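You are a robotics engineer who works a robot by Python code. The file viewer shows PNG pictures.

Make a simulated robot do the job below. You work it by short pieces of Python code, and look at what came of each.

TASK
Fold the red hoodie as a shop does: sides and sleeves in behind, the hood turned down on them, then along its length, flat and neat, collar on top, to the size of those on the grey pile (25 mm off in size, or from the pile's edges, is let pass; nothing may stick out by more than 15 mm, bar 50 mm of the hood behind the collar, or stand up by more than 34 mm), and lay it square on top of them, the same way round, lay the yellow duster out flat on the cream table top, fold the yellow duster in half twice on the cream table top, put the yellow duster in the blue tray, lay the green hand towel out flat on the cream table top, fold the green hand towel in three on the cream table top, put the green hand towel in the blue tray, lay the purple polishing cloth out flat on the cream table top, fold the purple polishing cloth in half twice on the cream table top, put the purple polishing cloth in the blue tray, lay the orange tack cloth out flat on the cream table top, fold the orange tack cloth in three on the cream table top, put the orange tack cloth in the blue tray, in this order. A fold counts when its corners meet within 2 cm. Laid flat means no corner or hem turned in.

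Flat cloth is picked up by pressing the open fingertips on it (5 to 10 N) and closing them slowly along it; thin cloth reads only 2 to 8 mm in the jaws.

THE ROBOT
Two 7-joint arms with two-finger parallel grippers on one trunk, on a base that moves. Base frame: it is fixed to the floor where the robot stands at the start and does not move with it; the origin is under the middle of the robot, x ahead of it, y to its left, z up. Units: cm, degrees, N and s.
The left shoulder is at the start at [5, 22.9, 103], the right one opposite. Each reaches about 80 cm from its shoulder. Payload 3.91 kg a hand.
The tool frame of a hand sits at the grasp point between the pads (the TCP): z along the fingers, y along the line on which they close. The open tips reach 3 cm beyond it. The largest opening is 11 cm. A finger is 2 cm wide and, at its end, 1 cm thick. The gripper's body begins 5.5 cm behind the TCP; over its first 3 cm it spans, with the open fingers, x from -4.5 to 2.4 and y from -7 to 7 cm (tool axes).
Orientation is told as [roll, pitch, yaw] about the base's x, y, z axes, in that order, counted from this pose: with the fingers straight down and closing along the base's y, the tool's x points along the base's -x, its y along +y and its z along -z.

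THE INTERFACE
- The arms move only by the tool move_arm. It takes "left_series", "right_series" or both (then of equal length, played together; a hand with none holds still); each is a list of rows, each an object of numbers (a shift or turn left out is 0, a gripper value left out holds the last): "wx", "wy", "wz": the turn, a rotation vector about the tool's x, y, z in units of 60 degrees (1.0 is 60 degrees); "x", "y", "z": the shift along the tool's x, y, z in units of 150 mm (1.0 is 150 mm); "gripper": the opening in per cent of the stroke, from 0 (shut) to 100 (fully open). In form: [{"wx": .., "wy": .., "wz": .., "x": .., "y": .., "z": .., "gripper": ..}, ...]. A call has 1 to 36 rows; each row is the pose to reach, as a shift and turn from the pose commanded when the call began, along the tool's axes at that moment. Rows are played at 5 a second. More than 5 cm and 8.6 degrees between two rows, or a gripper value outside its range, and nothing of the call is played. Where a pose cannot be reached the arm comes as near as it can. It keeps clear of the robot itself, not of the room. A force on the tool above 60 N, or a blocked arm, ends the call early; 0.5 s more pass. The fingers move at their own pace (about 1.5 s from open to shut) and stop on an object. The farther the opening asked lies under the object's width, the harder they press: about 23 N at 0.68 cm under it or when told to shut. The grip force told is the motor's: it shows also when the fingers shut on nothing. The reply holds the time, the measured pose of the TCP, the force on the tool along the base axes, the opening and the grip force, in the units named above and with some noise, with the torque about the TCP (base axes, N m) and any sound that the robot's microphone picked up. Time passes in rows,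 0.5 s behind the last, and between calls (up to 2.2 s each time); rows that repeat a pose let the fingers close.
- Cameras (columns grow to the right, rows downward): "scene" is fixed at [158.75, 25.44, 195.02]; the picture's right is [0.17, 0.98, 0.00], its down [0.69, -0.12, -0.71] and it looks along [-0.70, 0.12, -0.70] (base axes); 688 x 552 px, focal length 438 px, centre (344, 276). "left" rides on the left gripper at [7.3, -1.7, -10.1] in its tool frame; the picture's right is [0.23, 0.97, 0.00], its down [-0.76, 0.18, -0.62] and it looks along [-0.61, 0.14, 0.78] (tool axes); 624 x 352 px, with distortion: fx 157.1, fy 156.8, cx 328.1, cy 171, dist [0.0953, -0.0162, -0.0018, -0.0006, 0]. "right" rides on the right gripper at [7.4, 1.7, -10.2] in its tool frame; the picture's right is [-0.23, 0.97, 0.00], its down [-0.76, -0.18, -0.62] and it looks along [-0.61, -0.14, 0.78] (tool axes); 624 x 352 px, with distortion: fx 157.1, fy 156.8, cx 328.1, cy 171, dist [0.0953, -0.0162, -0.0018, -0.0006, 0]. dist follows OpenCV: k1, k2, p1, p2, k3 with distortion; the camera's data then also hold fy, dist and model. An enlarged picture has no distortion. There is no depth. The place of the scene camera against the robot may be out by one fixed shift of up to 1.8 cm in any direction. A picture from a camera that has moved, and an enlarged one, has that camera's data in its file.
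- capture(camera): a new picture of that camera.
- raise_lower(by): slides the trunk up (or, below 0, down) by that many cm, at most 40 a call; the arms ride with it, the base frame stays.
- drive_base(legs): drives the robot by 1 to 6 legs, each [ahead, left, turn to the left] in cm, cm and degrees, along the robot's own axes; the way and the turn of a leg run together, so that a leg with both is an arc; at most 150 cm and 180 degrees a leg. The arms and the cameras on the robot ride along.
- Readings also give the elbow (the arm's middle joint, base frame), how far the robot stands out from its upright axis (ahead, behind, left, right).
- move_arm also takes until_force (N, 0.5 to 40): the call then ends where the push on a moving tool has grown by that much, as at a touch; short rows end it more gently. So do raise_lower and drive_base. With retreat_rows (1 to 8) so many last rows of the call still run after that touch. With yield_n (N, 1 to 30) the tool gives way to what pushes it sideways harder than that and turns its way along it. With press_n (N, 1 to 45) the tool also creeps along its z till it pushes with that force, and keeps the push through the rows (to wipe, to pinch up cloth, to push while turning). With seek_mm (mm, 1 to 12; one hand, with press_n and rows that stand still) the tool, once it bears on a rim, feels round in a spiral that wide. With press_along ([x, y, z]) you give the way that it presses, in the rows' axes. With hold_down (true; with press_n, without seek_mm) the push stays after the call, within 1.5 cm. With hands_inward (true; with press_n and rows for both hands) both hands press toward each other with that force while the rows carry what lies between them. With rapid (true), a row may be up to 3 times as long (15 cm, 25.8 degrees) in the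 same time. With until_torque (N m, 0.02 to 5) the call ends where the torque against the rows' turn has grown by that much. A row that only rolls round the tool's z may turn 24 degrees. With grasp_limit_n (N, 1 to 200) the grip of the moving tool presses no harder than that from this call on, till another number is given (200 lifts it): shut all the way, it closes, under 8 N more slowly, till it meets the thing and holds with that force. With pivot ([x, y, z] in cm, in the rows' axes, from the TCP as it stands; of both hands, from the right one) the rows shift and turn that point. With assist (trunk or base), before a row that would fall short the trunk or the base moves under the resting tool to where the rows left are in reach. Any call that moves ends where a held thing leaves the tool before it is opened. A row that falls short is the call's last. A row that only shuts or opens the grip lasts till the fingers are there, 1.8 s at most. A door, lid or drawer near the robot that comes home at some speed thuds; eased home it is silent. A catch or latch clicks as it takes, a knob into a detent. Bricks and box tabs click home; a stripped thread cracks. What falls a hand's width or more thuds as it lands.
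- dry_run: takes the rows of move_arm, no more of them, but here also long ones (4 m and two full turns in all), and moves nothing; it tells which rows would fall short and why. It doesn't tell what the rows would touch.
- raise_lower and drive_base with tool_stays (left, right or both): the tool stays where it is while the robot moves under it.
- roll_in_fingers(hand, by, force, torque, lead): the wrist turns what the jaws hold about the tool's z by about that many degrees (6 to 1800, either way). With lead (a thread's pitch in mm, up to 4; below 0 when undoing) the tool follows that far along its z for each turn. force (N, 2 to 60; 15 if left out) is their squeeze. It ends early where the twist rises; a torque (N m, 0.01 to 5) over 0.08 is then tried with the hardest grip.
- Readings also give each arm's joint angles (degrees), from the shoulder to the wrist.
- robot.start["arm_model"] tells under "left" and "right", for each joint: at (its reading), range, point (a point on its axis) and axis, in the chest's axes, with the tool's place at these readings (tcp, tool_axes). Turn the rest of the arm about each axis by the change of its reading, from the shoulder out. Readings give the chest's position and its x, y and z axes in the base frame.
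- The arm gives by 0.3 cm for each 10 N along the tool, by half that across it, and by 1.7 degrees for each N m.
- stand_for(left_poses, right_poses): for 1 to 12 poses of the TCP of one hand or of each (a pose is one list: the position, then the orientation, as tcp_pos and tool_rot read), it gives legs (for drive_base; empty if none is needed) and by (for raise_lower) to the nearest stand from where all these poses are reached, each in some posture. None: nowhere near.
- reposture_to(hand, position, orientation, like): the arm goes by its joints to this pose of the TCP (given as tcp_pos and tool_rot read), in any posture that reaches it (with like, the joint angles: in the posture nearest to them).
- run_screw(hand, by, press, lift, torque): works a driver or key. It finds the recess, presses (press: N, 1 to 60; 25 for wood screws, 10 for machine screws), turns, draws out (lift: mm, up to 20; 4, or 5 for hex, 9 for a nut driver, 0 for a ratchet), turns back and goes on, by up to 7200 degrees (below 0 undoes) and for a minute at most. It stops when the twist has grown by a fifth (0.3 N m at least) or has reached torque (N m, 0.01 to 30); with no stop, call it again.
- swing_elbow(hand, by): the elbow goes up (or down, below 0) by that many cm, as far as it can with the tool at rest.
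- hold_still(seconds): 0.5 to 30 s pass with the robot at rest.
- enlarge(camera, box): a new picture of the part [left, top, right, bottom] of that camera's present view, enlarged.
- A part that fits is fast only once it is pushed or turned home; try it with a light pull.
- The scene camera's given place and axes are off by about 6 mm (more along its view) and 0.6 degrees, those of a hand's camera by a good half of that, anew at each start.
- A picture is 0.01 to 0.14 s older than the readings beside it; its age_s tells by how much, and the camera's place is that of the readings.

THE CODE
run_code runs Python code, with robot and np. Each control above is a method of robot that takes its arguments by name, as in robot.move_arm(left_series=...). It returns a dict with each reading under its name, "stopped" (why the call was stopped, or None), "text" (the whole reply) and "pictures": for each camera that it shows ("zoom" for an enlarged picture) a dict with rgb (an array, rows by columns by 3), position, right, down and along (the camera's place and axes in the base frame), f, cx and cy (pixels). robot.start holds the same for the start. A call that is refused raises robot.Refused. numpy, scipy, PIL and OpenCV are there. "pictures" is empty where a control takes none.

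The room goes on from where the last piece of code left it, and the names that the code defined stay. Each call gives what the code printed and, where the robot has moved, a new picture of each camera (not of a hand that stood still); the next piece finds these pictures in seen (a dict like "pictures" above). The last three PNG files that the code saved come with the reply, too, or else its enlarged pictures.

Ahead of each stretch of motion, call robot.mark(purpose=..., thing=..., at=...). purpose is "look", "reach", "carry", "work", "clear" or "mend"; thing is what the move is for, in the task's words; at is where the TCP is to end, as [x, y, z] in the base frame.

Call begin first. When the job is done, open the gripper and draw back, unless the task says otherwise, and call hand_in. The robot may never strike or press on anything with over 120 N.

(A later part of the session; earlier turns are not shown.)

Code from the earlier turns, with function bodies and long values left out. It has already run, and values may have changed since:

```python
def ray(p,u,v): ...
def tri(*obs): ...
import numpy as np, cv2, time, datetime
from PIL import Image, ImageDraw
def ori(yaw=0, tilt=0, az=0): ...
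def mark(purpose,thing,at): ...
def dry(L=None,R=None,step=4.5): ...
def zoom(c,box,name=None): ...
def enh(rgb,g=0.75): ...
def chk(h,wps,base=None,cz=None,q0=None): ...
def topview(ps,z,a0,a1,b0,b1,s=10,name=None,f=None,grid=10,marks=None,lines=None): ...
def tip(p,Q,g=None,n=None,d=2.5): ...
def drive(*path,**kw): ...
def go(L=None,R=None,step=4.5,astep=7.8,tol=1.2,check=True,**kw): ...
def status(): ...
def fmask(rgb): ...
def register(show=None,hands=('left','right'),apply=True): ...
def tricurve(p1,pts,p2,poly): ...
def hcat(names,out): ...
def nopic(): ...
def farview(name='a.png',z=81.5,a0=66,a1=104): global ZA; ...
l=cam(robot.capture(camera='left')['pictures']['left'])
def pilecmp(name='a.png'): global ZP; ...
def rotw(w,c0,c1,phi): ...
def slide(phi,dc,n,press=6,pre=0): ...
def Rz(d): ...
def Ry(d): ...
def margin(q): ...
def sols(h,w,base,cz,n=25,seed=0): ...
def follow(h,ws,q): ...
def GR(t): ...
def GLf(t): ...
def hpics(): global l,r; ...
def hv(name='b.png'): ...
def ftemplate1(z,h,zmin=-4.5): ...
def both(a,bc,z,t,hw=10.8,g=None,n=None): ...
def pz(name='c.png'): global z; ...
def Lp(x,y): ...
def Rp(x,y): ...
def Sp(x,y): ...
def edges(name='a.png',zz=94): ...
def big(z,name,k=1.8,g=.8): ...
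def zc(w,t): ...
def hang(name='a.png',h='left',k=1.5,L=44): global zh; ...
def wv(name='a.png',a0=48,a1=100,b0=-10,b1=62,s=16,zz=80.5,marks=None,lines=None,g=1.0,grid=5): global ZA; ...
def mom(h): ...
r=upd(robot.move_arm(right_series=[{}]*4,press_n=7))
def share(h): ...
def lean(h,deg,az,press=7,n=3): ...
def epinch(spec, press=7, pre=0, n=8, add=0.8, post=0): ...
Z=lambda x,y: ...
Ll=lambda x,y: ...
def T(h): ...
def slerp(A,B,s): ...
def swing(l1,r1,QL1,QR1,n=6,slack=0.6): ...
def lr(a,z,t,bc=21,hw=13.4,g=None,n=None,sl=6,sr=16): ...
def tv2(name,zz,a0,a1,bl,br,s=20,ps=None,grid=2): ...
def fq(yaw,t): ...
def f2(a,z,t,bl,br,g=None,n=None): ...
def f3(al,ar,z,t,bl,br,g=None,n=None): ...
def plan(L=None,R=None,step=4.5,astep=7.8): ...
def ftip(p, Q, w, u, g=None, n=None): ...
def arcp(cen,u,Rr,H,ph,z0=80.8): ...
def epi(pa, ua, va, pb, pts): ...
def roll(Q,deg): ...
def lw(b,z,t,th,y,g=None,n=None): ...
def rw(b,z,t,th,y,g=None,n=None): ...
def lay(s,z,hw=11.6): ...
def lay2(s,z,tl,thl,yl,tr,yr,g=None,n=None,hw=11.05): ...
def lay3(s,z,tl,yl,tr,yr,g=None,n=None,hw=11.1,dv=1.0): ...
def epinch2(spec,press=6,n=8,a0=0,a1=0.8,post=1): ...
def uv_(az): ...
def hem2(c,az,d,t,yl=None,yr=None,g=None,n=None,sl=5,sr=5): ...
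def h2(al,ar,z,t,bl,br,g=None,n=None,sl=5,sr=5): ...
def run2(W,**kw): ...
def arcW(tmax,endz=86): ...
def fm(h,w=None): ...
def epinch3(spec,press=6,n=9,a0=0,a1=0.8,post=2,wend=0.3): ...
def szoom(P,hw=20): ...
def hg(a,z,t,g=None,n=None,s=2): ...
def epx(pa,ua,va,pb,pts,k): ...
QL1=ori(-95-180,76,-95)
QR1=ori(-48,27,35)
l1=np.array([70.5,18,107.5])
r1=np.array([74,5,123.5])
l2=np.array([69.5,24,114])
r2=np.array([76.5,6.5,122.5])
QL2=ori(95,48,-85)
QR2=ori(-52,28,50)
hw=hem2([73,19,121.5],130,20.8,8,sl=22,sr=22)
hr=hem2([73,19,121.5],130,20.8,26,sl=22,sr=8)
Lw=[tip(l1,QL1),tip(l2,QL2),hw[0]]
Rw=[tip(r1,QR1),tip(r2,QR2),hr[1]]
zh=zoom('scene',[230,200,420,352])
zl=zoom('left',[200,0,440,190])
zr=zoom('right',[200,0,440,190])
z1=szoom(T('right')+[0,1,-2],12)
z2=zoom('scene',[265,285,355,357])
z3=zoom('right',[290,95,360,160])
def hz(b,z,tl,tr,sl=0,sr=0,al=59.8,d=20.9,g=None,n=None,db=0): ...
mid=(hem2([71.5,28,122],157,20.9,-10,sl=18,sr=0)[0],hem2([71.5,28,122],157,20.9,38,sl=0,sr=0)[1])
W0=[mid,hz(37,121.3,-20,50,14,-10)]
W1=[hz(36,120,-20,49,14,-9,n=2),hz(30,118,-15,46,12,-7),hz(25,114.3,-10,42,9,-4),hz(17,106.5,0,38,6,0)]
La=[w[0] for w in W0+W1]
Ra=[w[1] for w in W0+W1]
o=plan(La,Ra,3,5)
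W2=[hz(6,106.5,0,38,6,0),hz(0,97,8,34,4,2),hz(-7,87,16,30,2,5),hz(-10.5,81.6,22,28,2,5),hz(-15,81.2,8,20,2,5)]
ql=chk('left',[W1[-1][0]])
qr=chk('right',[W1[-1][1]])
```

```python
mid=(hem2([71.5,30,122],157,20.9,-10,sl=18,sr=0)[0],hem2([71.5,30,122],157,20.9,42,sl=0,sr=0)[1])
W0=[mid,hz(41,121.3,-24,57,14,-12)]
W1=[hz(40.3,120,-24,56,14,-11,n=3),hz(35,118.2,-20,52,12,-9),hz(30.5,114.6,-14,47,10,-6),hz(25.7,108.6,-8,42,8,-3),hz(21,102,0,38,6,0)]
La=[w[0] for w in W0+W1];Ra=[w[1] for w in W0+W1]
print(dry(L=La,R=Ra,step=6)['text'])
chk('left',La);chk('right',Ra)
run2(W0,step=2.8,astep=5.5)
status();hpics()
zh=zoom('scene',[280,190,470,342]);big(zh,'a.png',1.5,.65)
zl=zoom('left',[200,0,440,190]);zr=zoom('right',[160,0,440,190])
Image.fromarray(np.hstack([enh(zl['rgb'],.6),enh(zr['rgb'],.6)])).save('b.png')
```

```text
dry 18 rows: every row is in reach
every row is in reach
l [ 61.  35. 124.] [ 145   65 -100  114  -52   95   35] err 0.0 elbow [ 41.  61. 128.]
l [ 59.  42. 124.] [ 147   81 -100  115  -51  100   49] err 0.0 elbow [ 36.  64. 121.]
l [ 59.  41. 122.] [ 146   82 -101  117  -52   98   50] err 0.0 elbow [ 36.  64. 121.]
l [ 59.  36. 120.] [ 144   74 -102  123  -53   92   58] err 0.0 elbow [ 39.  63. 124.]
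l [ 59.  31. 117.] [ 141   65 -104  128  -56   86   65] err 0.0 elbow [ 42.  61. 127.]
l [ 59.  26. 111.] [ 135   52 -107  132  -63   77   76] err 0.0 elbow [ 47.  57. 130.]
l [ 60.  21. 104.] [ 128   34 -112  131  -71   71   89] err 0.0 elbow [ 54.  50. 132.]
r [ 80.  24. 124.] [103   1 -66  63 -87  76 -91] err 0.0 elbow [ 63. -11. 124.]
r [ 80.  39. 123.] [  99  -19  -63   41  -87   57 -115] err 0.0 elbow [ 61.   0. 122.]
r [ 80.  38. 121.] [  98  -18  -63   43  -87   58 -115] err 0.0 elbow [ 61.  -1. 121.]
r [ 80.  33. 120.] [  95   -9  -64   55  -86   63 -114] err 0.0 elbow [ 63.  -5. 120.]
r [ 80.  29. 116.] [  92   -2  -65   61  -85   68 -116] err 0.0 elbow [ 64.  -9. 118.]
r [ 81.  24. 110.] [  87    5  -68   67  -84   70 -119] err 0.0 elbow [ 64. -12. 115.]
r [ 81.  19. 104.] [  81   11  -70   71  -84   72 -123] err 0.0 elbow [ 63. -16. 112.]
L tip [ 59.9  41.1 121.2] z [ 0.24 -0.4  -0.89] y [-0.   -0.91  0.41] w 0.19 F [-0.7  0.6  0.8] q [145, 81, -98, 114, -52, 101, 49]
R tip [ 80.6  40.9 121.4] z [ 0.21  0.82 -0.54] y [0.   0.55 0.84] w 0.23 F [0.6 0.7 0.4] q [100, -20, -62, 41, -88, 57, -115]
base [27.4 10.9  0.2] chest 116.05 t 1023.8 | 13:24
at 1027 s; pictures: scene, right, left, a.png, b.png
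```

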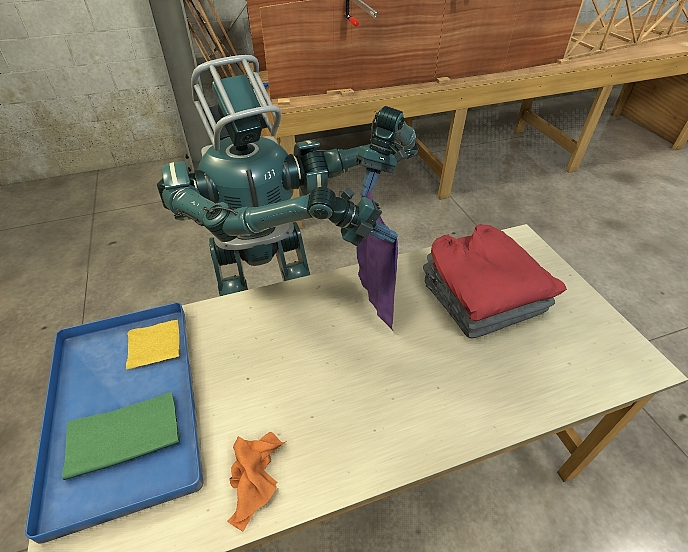

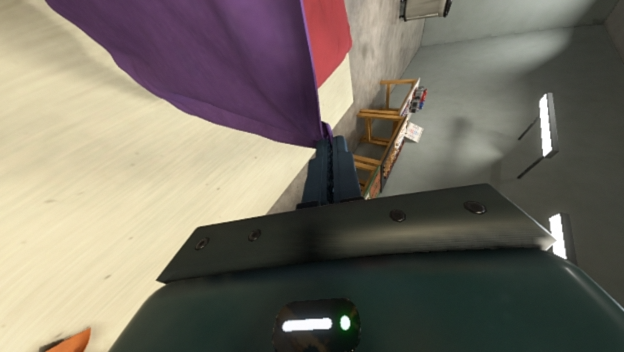

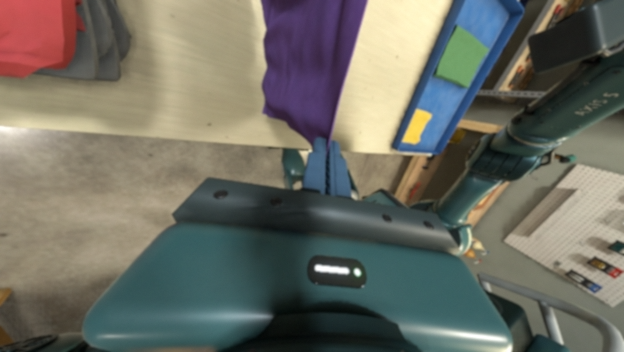

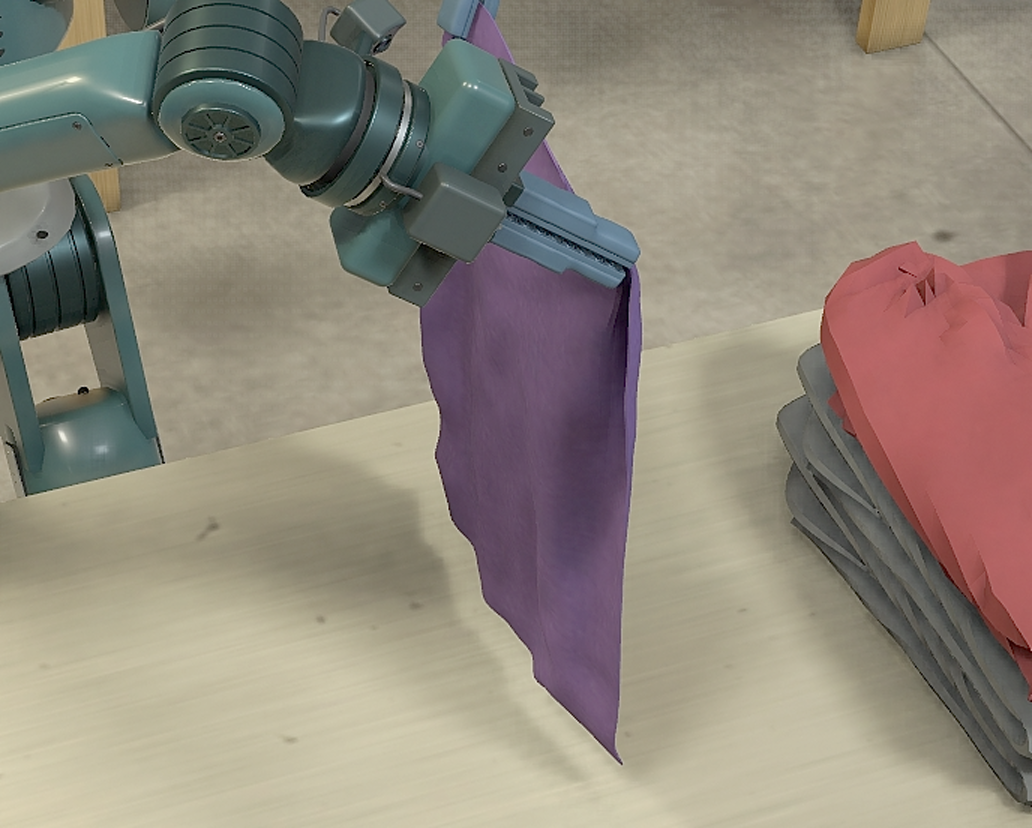

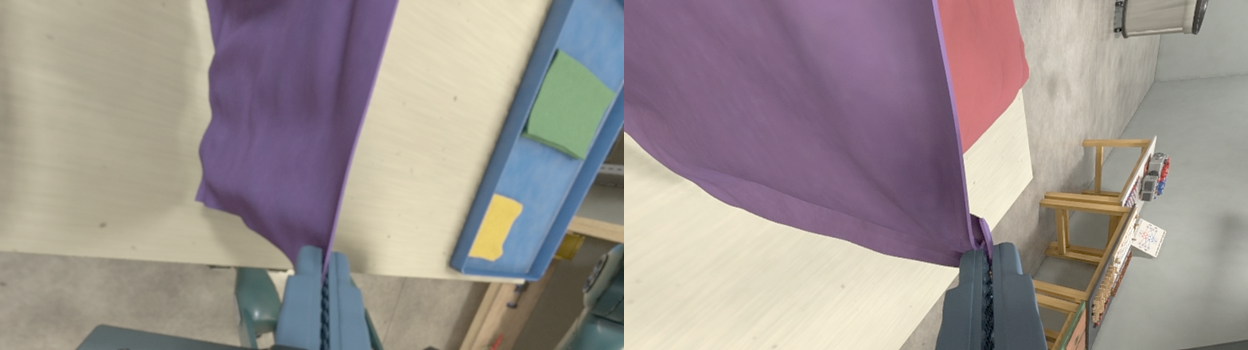

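```python
o,d=ray(zh,622/1.5,763/1.5);print([np.round(o+d*(b-o[1])/d[1],1) for b in(40,41,42,43)])
for px in[(437,455),(452,518),(440,412)]: print(px,tri((zh,px[0]/1.5,px[1]/1.5),(zl,196,200)))
big(r,'a.png',1.6,.6)
zr=zoom('right',[100,0,330,160]);big(zr,'b.png',1.6,.6)
```

```text
[array([90.2, 40. , 94.3]), array([88.4, 41. , 91.8]), array([86.6, 42. , 89.3]), array([84.8, 43. , 86.7])]
(437, 455) (array([56.57889694, 42.36643278, 85.61375064]), [0.13, 0.13])
(452, 518) (array([56.30848616, 42.59132913, 79.80980738]), [0.98, 0.98])
(440, 412) (array([57.04660708, 42.59972215, 89.72328621]), [0.44, 0.44])
at 1027 s; pictures: a.png, b.png
```

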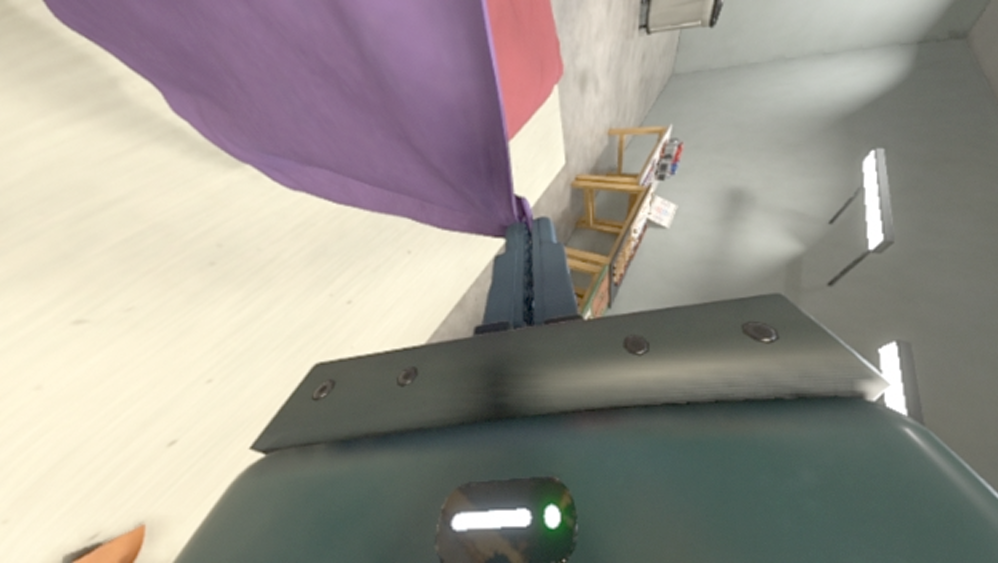

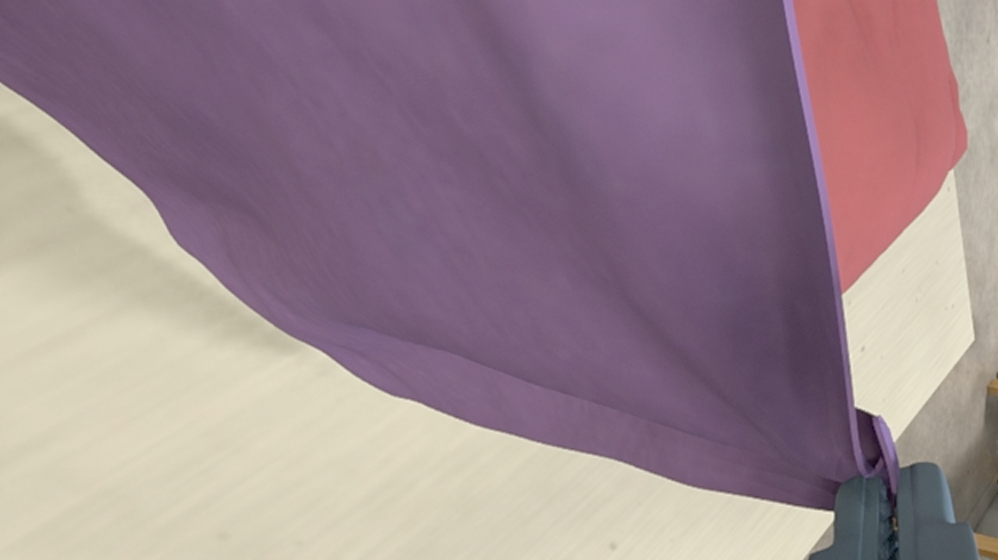

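```python
W1=[hz(41,117.8,-24,56,14,-11,al=60.2,n=3),hz(35.5,115.7,-20,52,12,-9,al=60.2),hz(31,112,-14,47,10,-6,al=60.2),hz(26,106.2,-8,42,8,-3,al=60.2),hz(21.5,100.2,0,38,6,0,al=60.2)]
run2(W1,step=1.9)
status();hpics()
wv('a.png',50,92,10,52,s=20,zz=80.4,g=.7)
big(l,'b.png',1.6,.6)
```

```text
L tip [ 60.1  21.6 100.3] z [ 0.1  -0.01 -0.99] y [ 0.   -1.    0.01] w 0.19 F [ 1.  -0.6  0. ] q [127, 34, -115, 131, -74, 69, 88]
R tip [ 81.1  21.7 100.2] z [-0.    0.62 -0.79] y [-0.    0.79  0.62] w 0.23 F [ 0.2 -0.2 -0.3] q [80, 9, -71, 68, -84, 71, -126]
base [27.4 10.9  0.2] chest 115.82 t 1032.1 | 13:24
at 1033 s; pictures: scene, right, left, a.png, b.png
```

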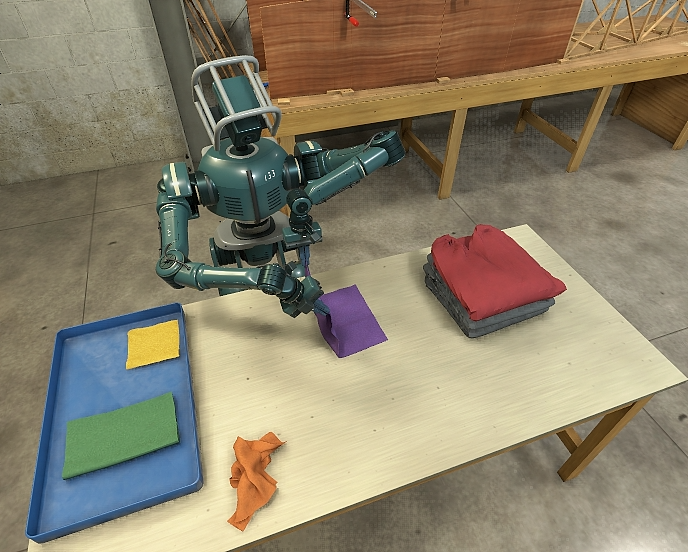

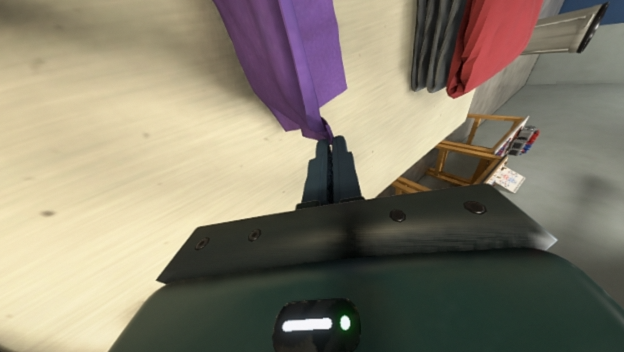

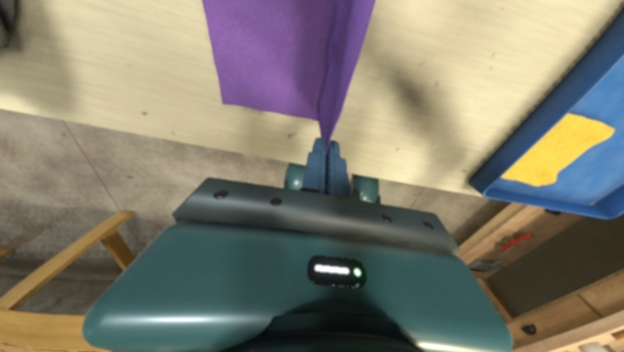

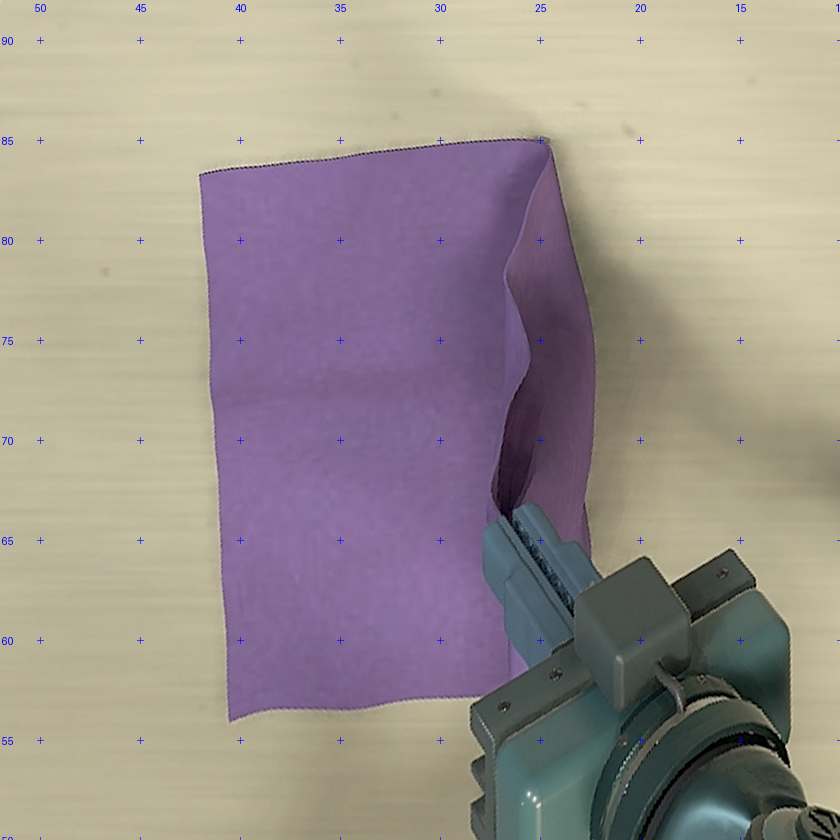

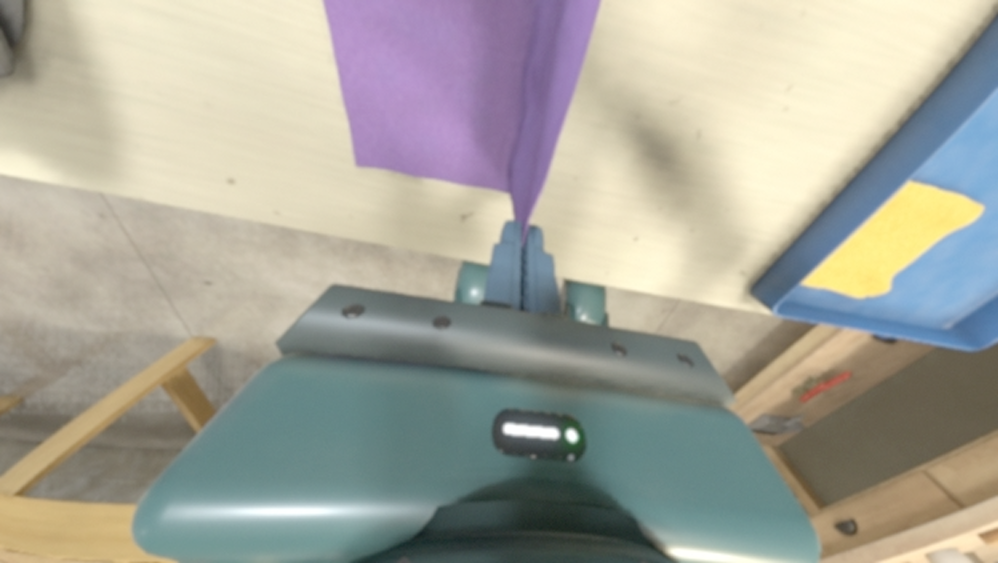

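```python
drive([27.9,4.4,0])
status()
bl_=T('left');br_=T('right');print(bl_,br_)
al_=60.2
W2=[hz(11,94.5,8,35,4,2,al=al_),hz(6.5,88,15,32,3,4,al=al_),hz(3.8,83.5,20,30,2,5,al=al_)]
print(dry(L=[w[0] for w in W2],R=[w[1] for w in W2])['text'])
run2(W2,step=2.2)
print(register());status();hpics()
wv('a.png',50,92,-6,48,s=19,zz=80.4,g=.7)
```

```text
L tip [ 60.7  14.8 100.3] z [ 0.1   0.   -0.99] y [-0. -1. -0.] w 0.19 F [0.2 0.4 0. ] q [127, 34, -115, 131, -74, 69, 88]
R tip [ 81.7  14.8 100. ] z [-0.    0.62 -0.78] y [-0.    0.78  0.62] w 0.23 F [ 0.6  0.2 -0.1] q [80, 9, -71, 68, -84, 71, -126]
base [27.8  4.8 -0.2] chest 115.87 t 1034.4 | 13:25
[ 60.68635173  14.81481308 100.32369905] [ 81.67454915  14.84246    100.02805907]
dry 6 rows: every row is in reach
every row is in reach
left score 0.58 shift [0.06 0.02]
right score 0.29 shift [0.1  0.27]
COR [-0.28 -1.56  1.22]
None
L tip [60.3  3.9 83.5] z [ 0.03  0.34 -0.94] y [ 0.01 -0.94 -0.34] w 0.19 F [0.7 0.7 0.8] q [103, -10, -125, 100, -78, 72, 101]
R tip [81.2  4.  83.4] z [-0.09  0.5  -0.86] y [-0.01  0.87  0.5 ] w 0.23 F [ 0.7 -0.6  0.5] q [67, 19, -76, 66, -86, 70, -142]
base [27.9  4.6  0.2] chest 116.07 t 1037.1 | 13:25
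at 1037 s; pictures: scene, right, left, a.png
```

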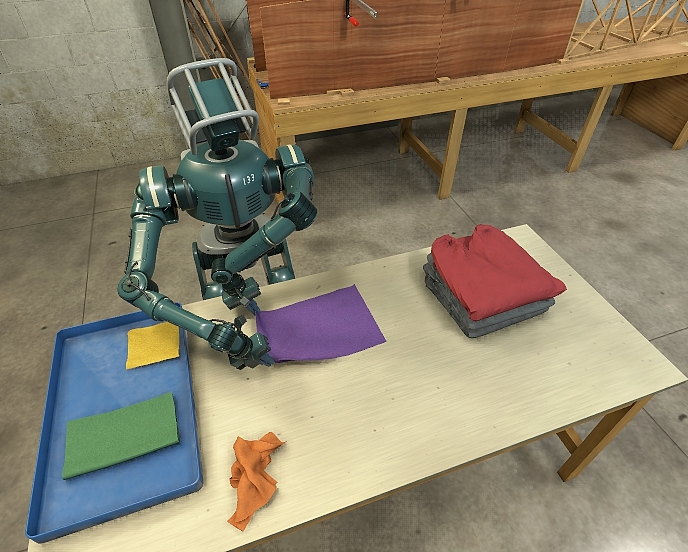

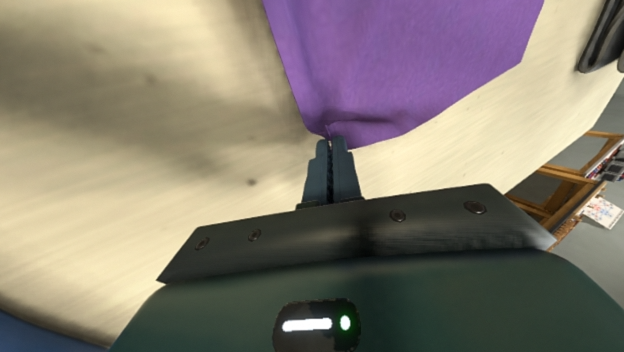

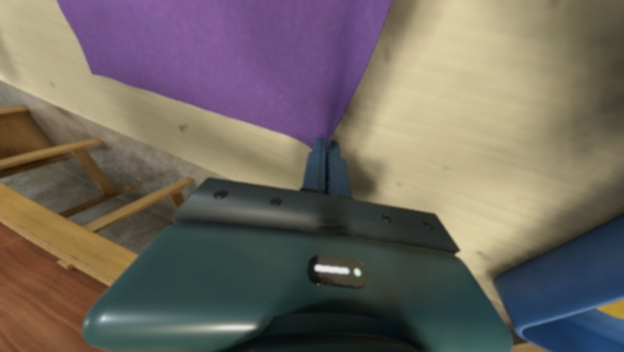

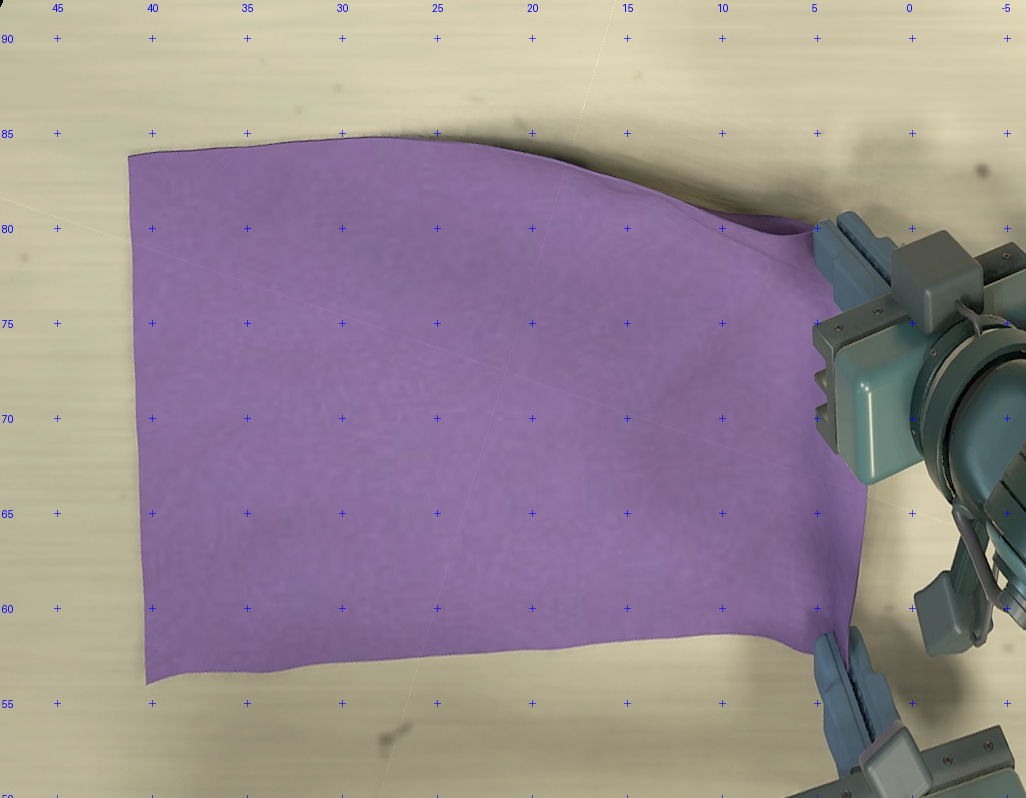

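```python
W3=[hz(2.7,81.7,22,30,2,5,al=60.4,db=-0.3)]
run2(W3,step=1.2)
status();hpics()
big(szoom([81,9,82],22),'a.png',1.5,.55)
big(zoom('right',[280,85,440,175]),'b.png',1.7,.55)
```

```text
L tip [60.5  2.3 81.7] z [ 0.04  0.37 -0.93] y [ 0.   -0.93 -0.37] w 0.19 F [-0.2  0.  -0.1] q [96, -12, -122, 94, -83, 78, 101]
R tip [81.4  2.8 81.7] z [-0.1   0.5  -0.86] y [0.   0.86 0.5 ] w 0.23 F [ 0.5  0.2 -0.1] q [65, 20, -76, 64, -86, 69, -144]
base [27.9  4.6  0.2] chest 116.13 t 1038.2 | 13:25
at 1038 s; pictures: scene, right, left, a.png, b.png
```

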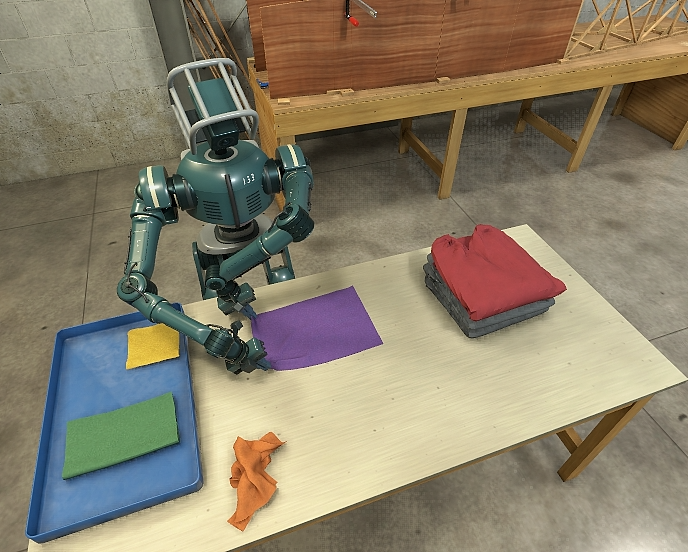

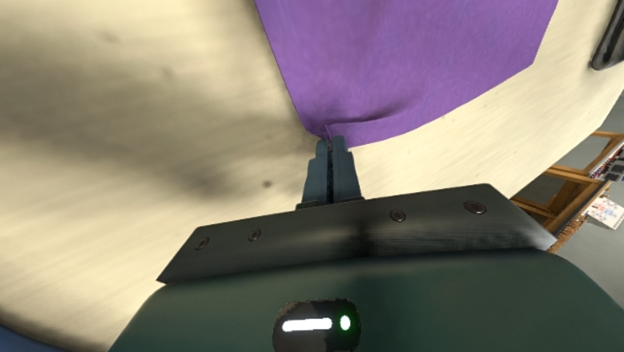

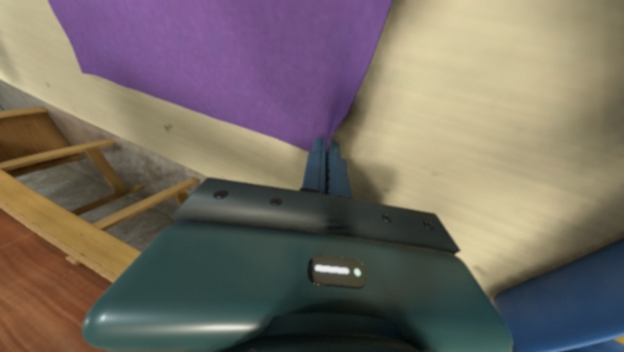

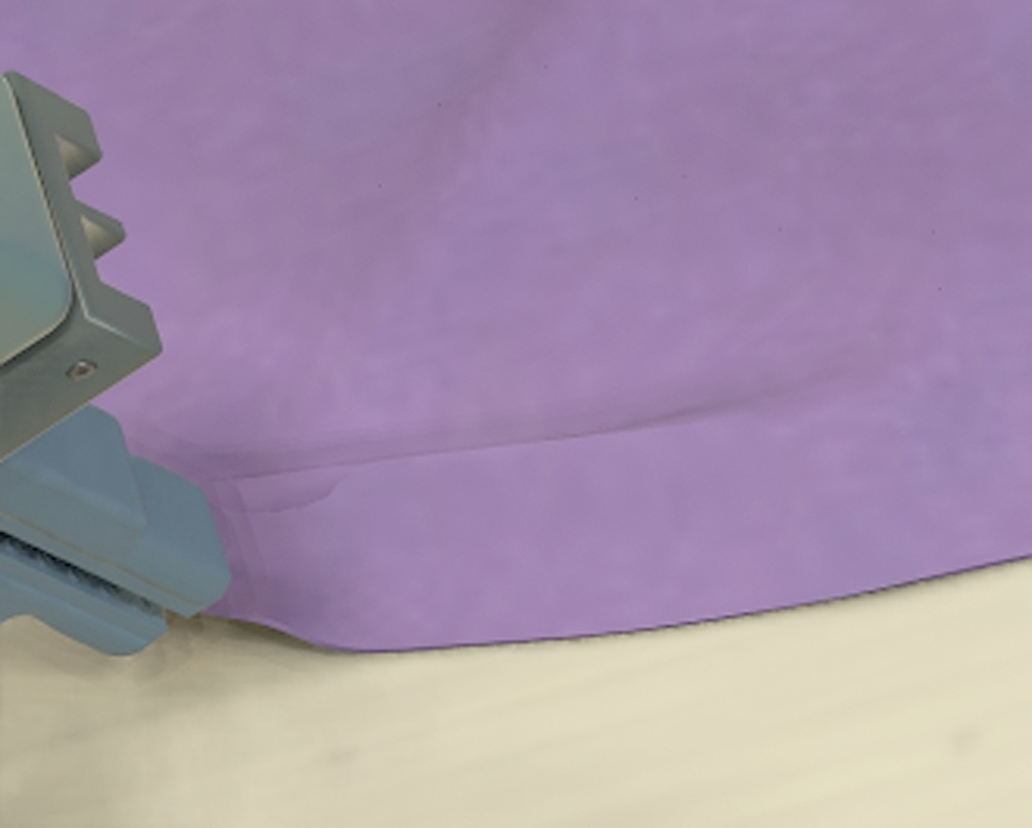

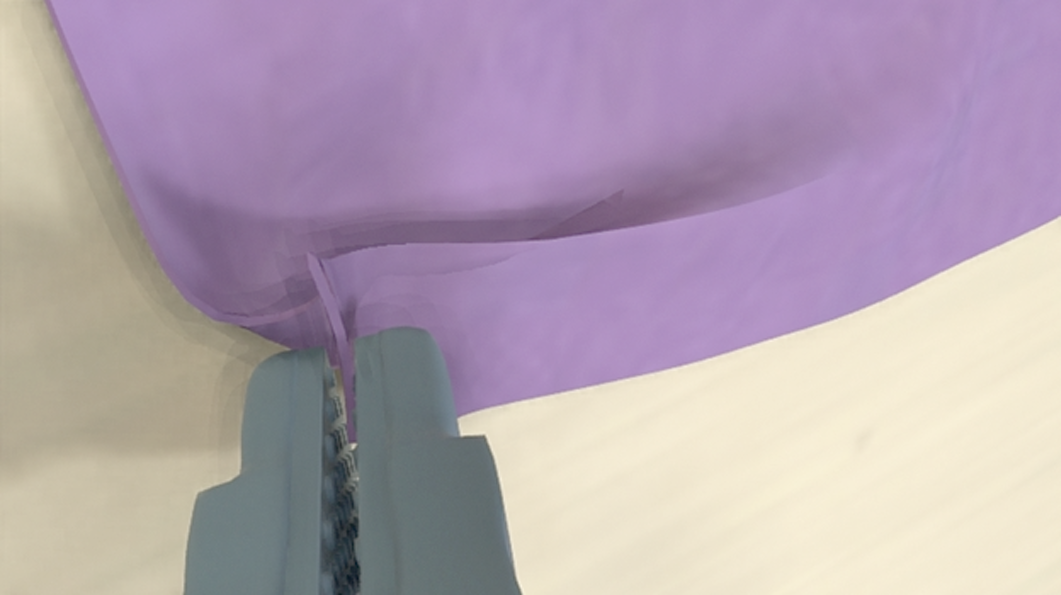

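```python
QR=Rz(90)@Ry(-28)@ori(-90,0,90)
rr=go(R=[tip((83.0,2.7,82.3),QR),tip((85.4,2.7,82.0),QR)],step=0.7,until_force=2.0)
status();hpics()
big(szoom([81,9,82],22),'a.png',1.5,.55)
big(zoom('right',[260,65,440,175]),'b.png',1.7,.55)
```

```text
STOPPED: stopped in row 4 (right hand): the force on the tool changed by as much as was asked; the commanded pose now lies on the row's line, as far along as the tool got
L tip [60.5  2.5 81.8] z [ 0.04  0.37 -0.93] y [ 0.   -0.93 -0.37] w 0.19 F [ 1.9  0.6 -0.3] q [96, -12, -122, 94, -83, 78, 101]
R tip [82.3  2.8 82.3] z [-0.03  0.48 -0.88] y [-0.    0.88  0.48] w 0.23 F [-0.9 -0.8  0.6] q [66, 20, -77, 67, -89, 67, -141]
base [27.9  4.6  0.2] chest 116.13 t 1039.6 | 13:26
at 1040 s; pictures: scene, right, a.png, b.png
```

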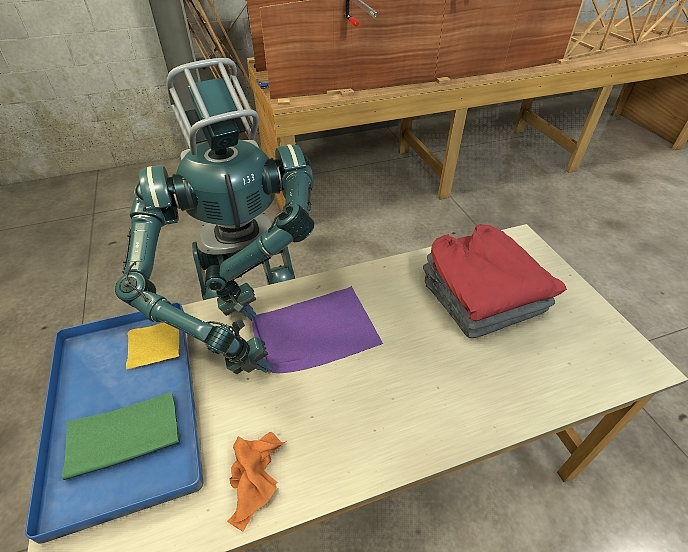

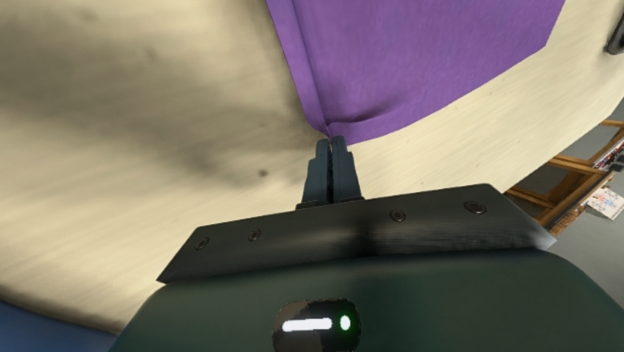

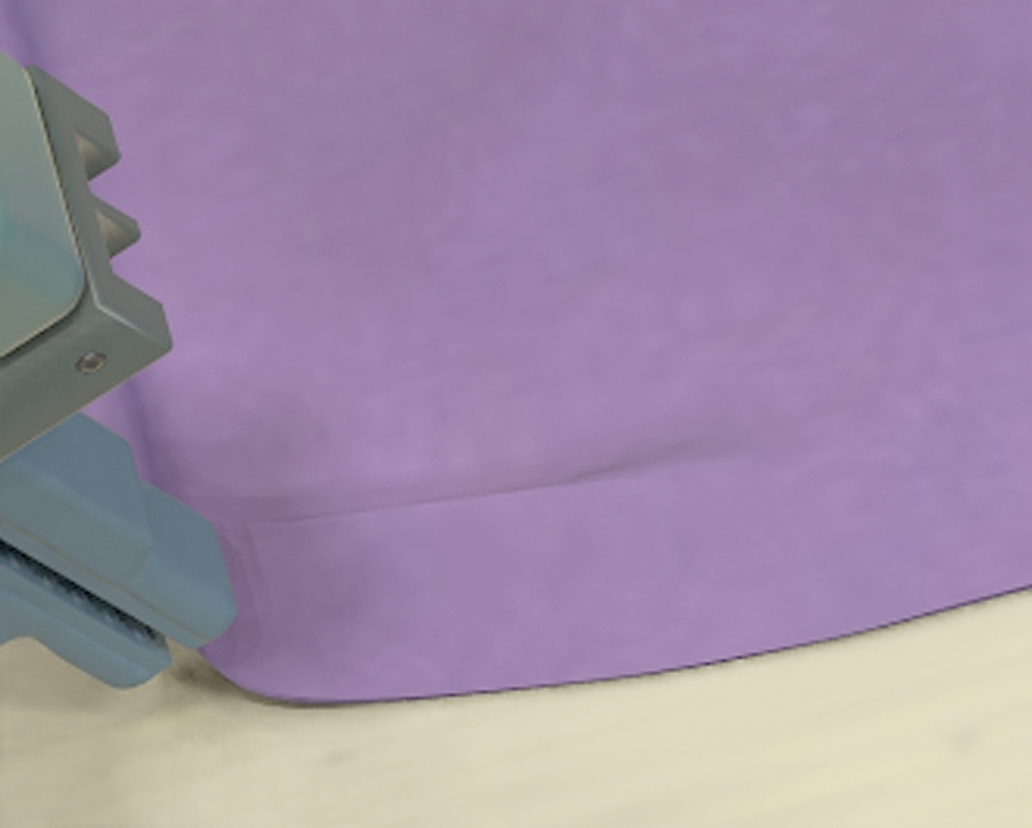

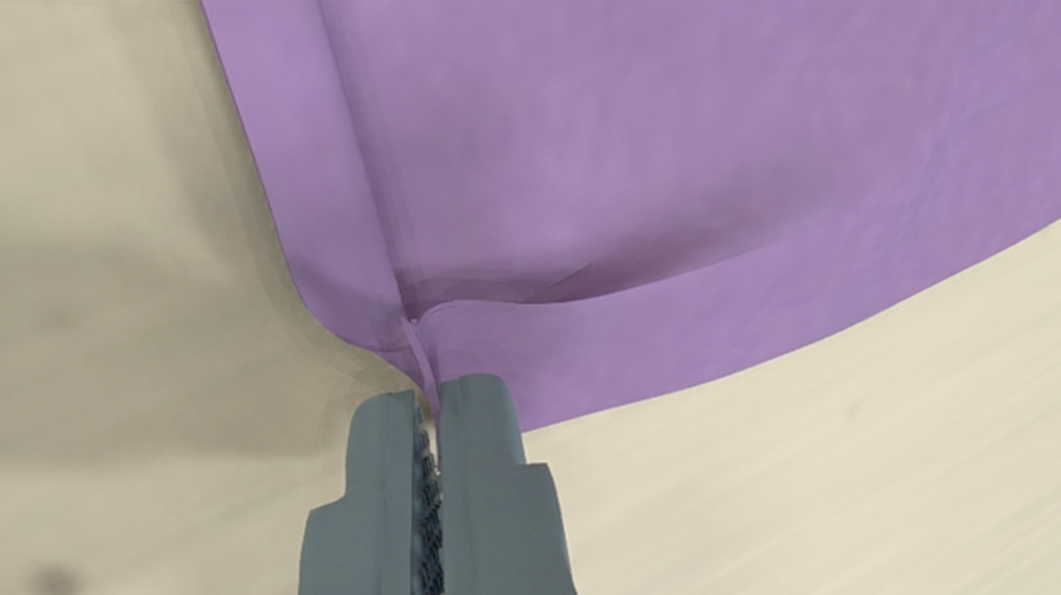

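```python
rr=go(R=[tip((85.2,2.7,82.2),QR)],step=0.5,until_force=4.5)
status();hpics()
big(szoom([81,9,82],22),'a.png',1.5,.55)
big(zoom('right',[280,85,400,165]),'b.png',1.7,.55)
```

```text
STOPPED: stopped in row 4 (right hand): the force on the tool changed by as much as was asked; the commanded pose now lies on the row's line, as far along as the tool got
L tip [60.7  2.4 81.9] z [ 0.05  0.37 -0.93] y [-0.   -0.93 -0.37] w 0.19 F [ 2.4 -0.3 -0.8] q [96, -12, -123, 94, -83, 78, 101]
R tip [82.9  2.8 82.3] z [-0.03  0.47 -0.88] y [-0.01  0.88  0.47] w 0.23 F [-2.6  0.4  0.1] q [67, 19, -77, 65, -89, 67, -142]
base [27.9  4.6  0.2] chest 116.13 t 1040.8 | 13:26
at 1041 s; pictures: scene, right, a.png, b.png
```

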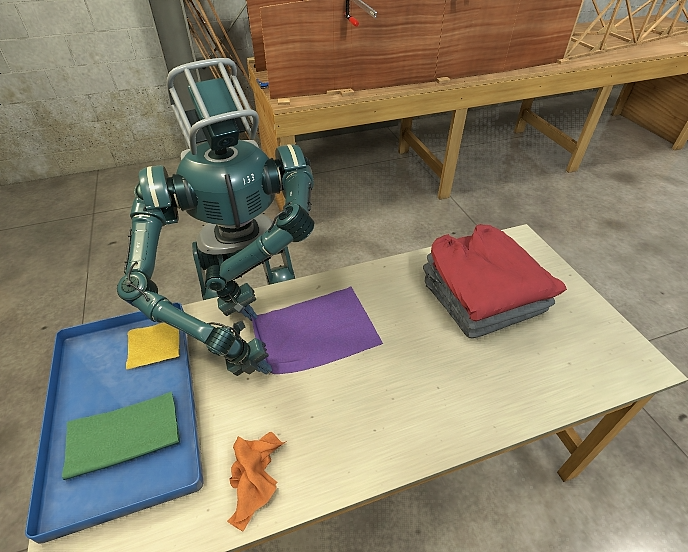

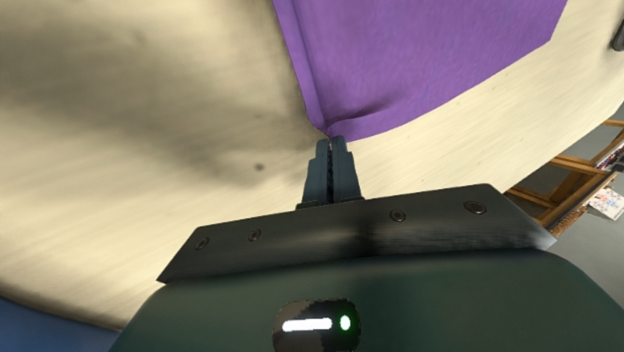

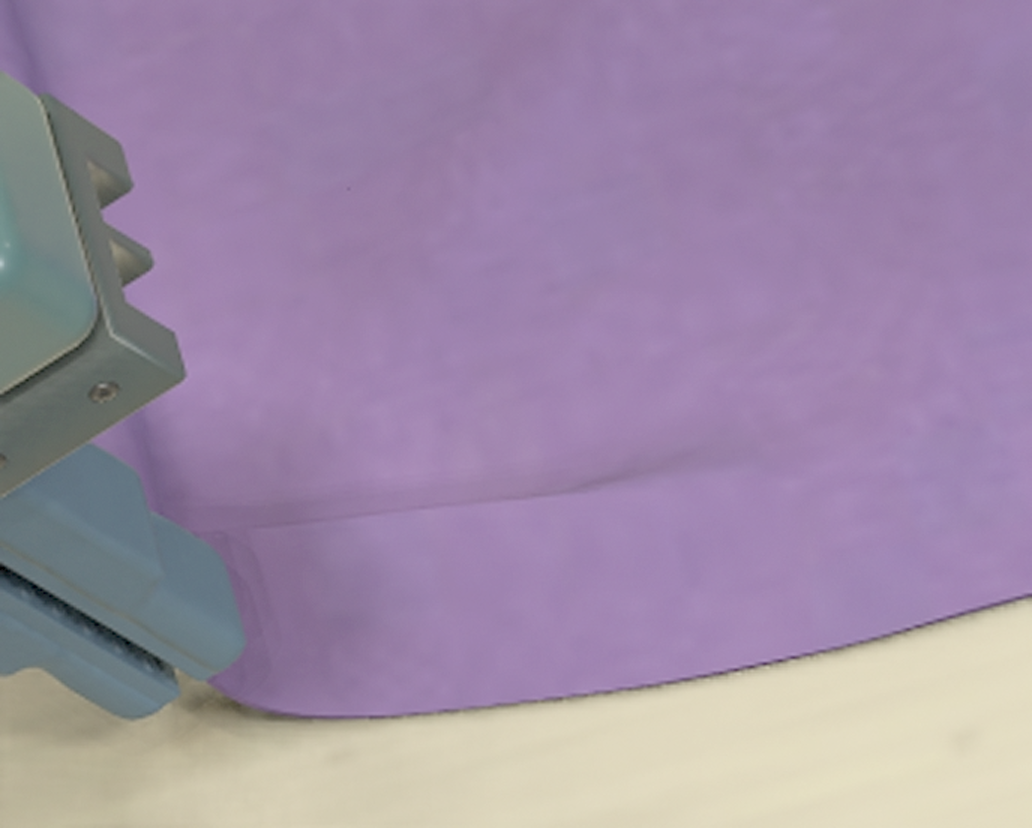

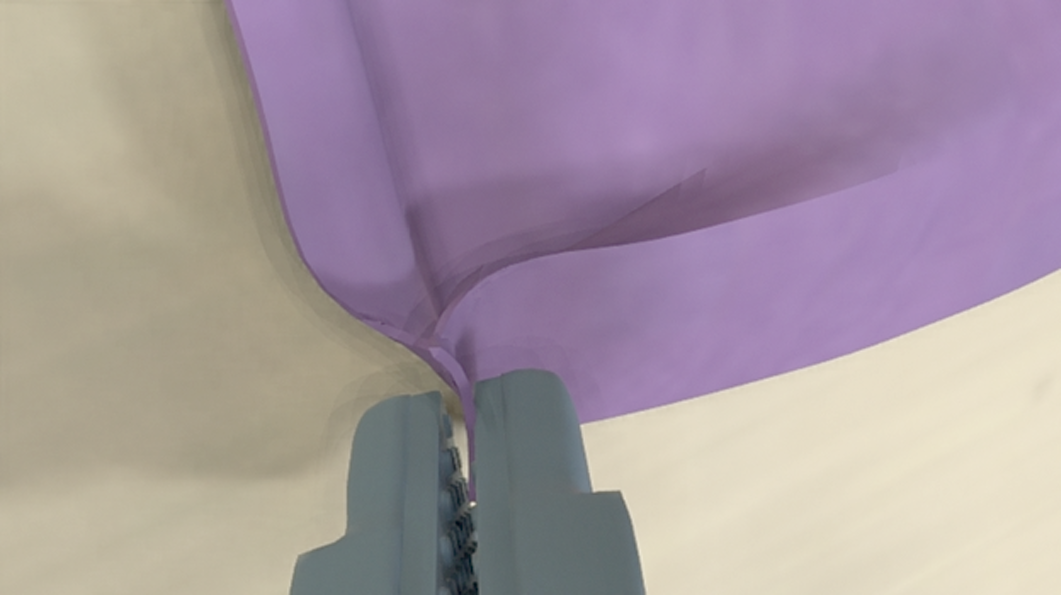

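```python
mark('clear','purple polishing cloth',[83.5,-1,87])
go(R=[tip((83.0,2.6,82.3),QR,2.2,3),tip((83.3,0.5,82.0),Rz(90)@Ry(-22)@ori(-90,0,90),2.2,2),tip((83.5,-1.5,82.2),Rz(90)@Ry(-16)@ori(-90,0,90),2.2,2),tip((83.5,-1.5,87),Rz(90)@Ry(-12)@ori(-90,0,90),2.6)],step=3)
status();hpics()
big(szoom([83,9,81],22),'a.png',1.5,.55)
big(zoom('right',[290,40,470,165]),'b.png',1.7,.55)
topview([r],80.4,70,92,-4,22,s=36,name='c.png',grid=2,f=lambda x:enh(x,.55))
```

```text
L tip [60.7  2.4 81.8] z [ 0.05  0.37 -0.93] y [ 0.   -0.93 -0.37] w 0.19 F [ 0.2 -0.1  0. ] q [96, -12, -123, 94, -83, 78, 101]
R tip [83.5 -1.7 86.9] z [ 0.01  0.21 -0.98] y [0.01 0.98 0.21] w 2.65 F [-0.5  0.1  0.3] q [76, 20, -83, 70, -95, 78, -131]
base [27.9  4.6  0.2] chest 116.13 t 1043.2 | 13:27
at 1043 s; pictures: scene, right, a.png, b.png, c.png
```

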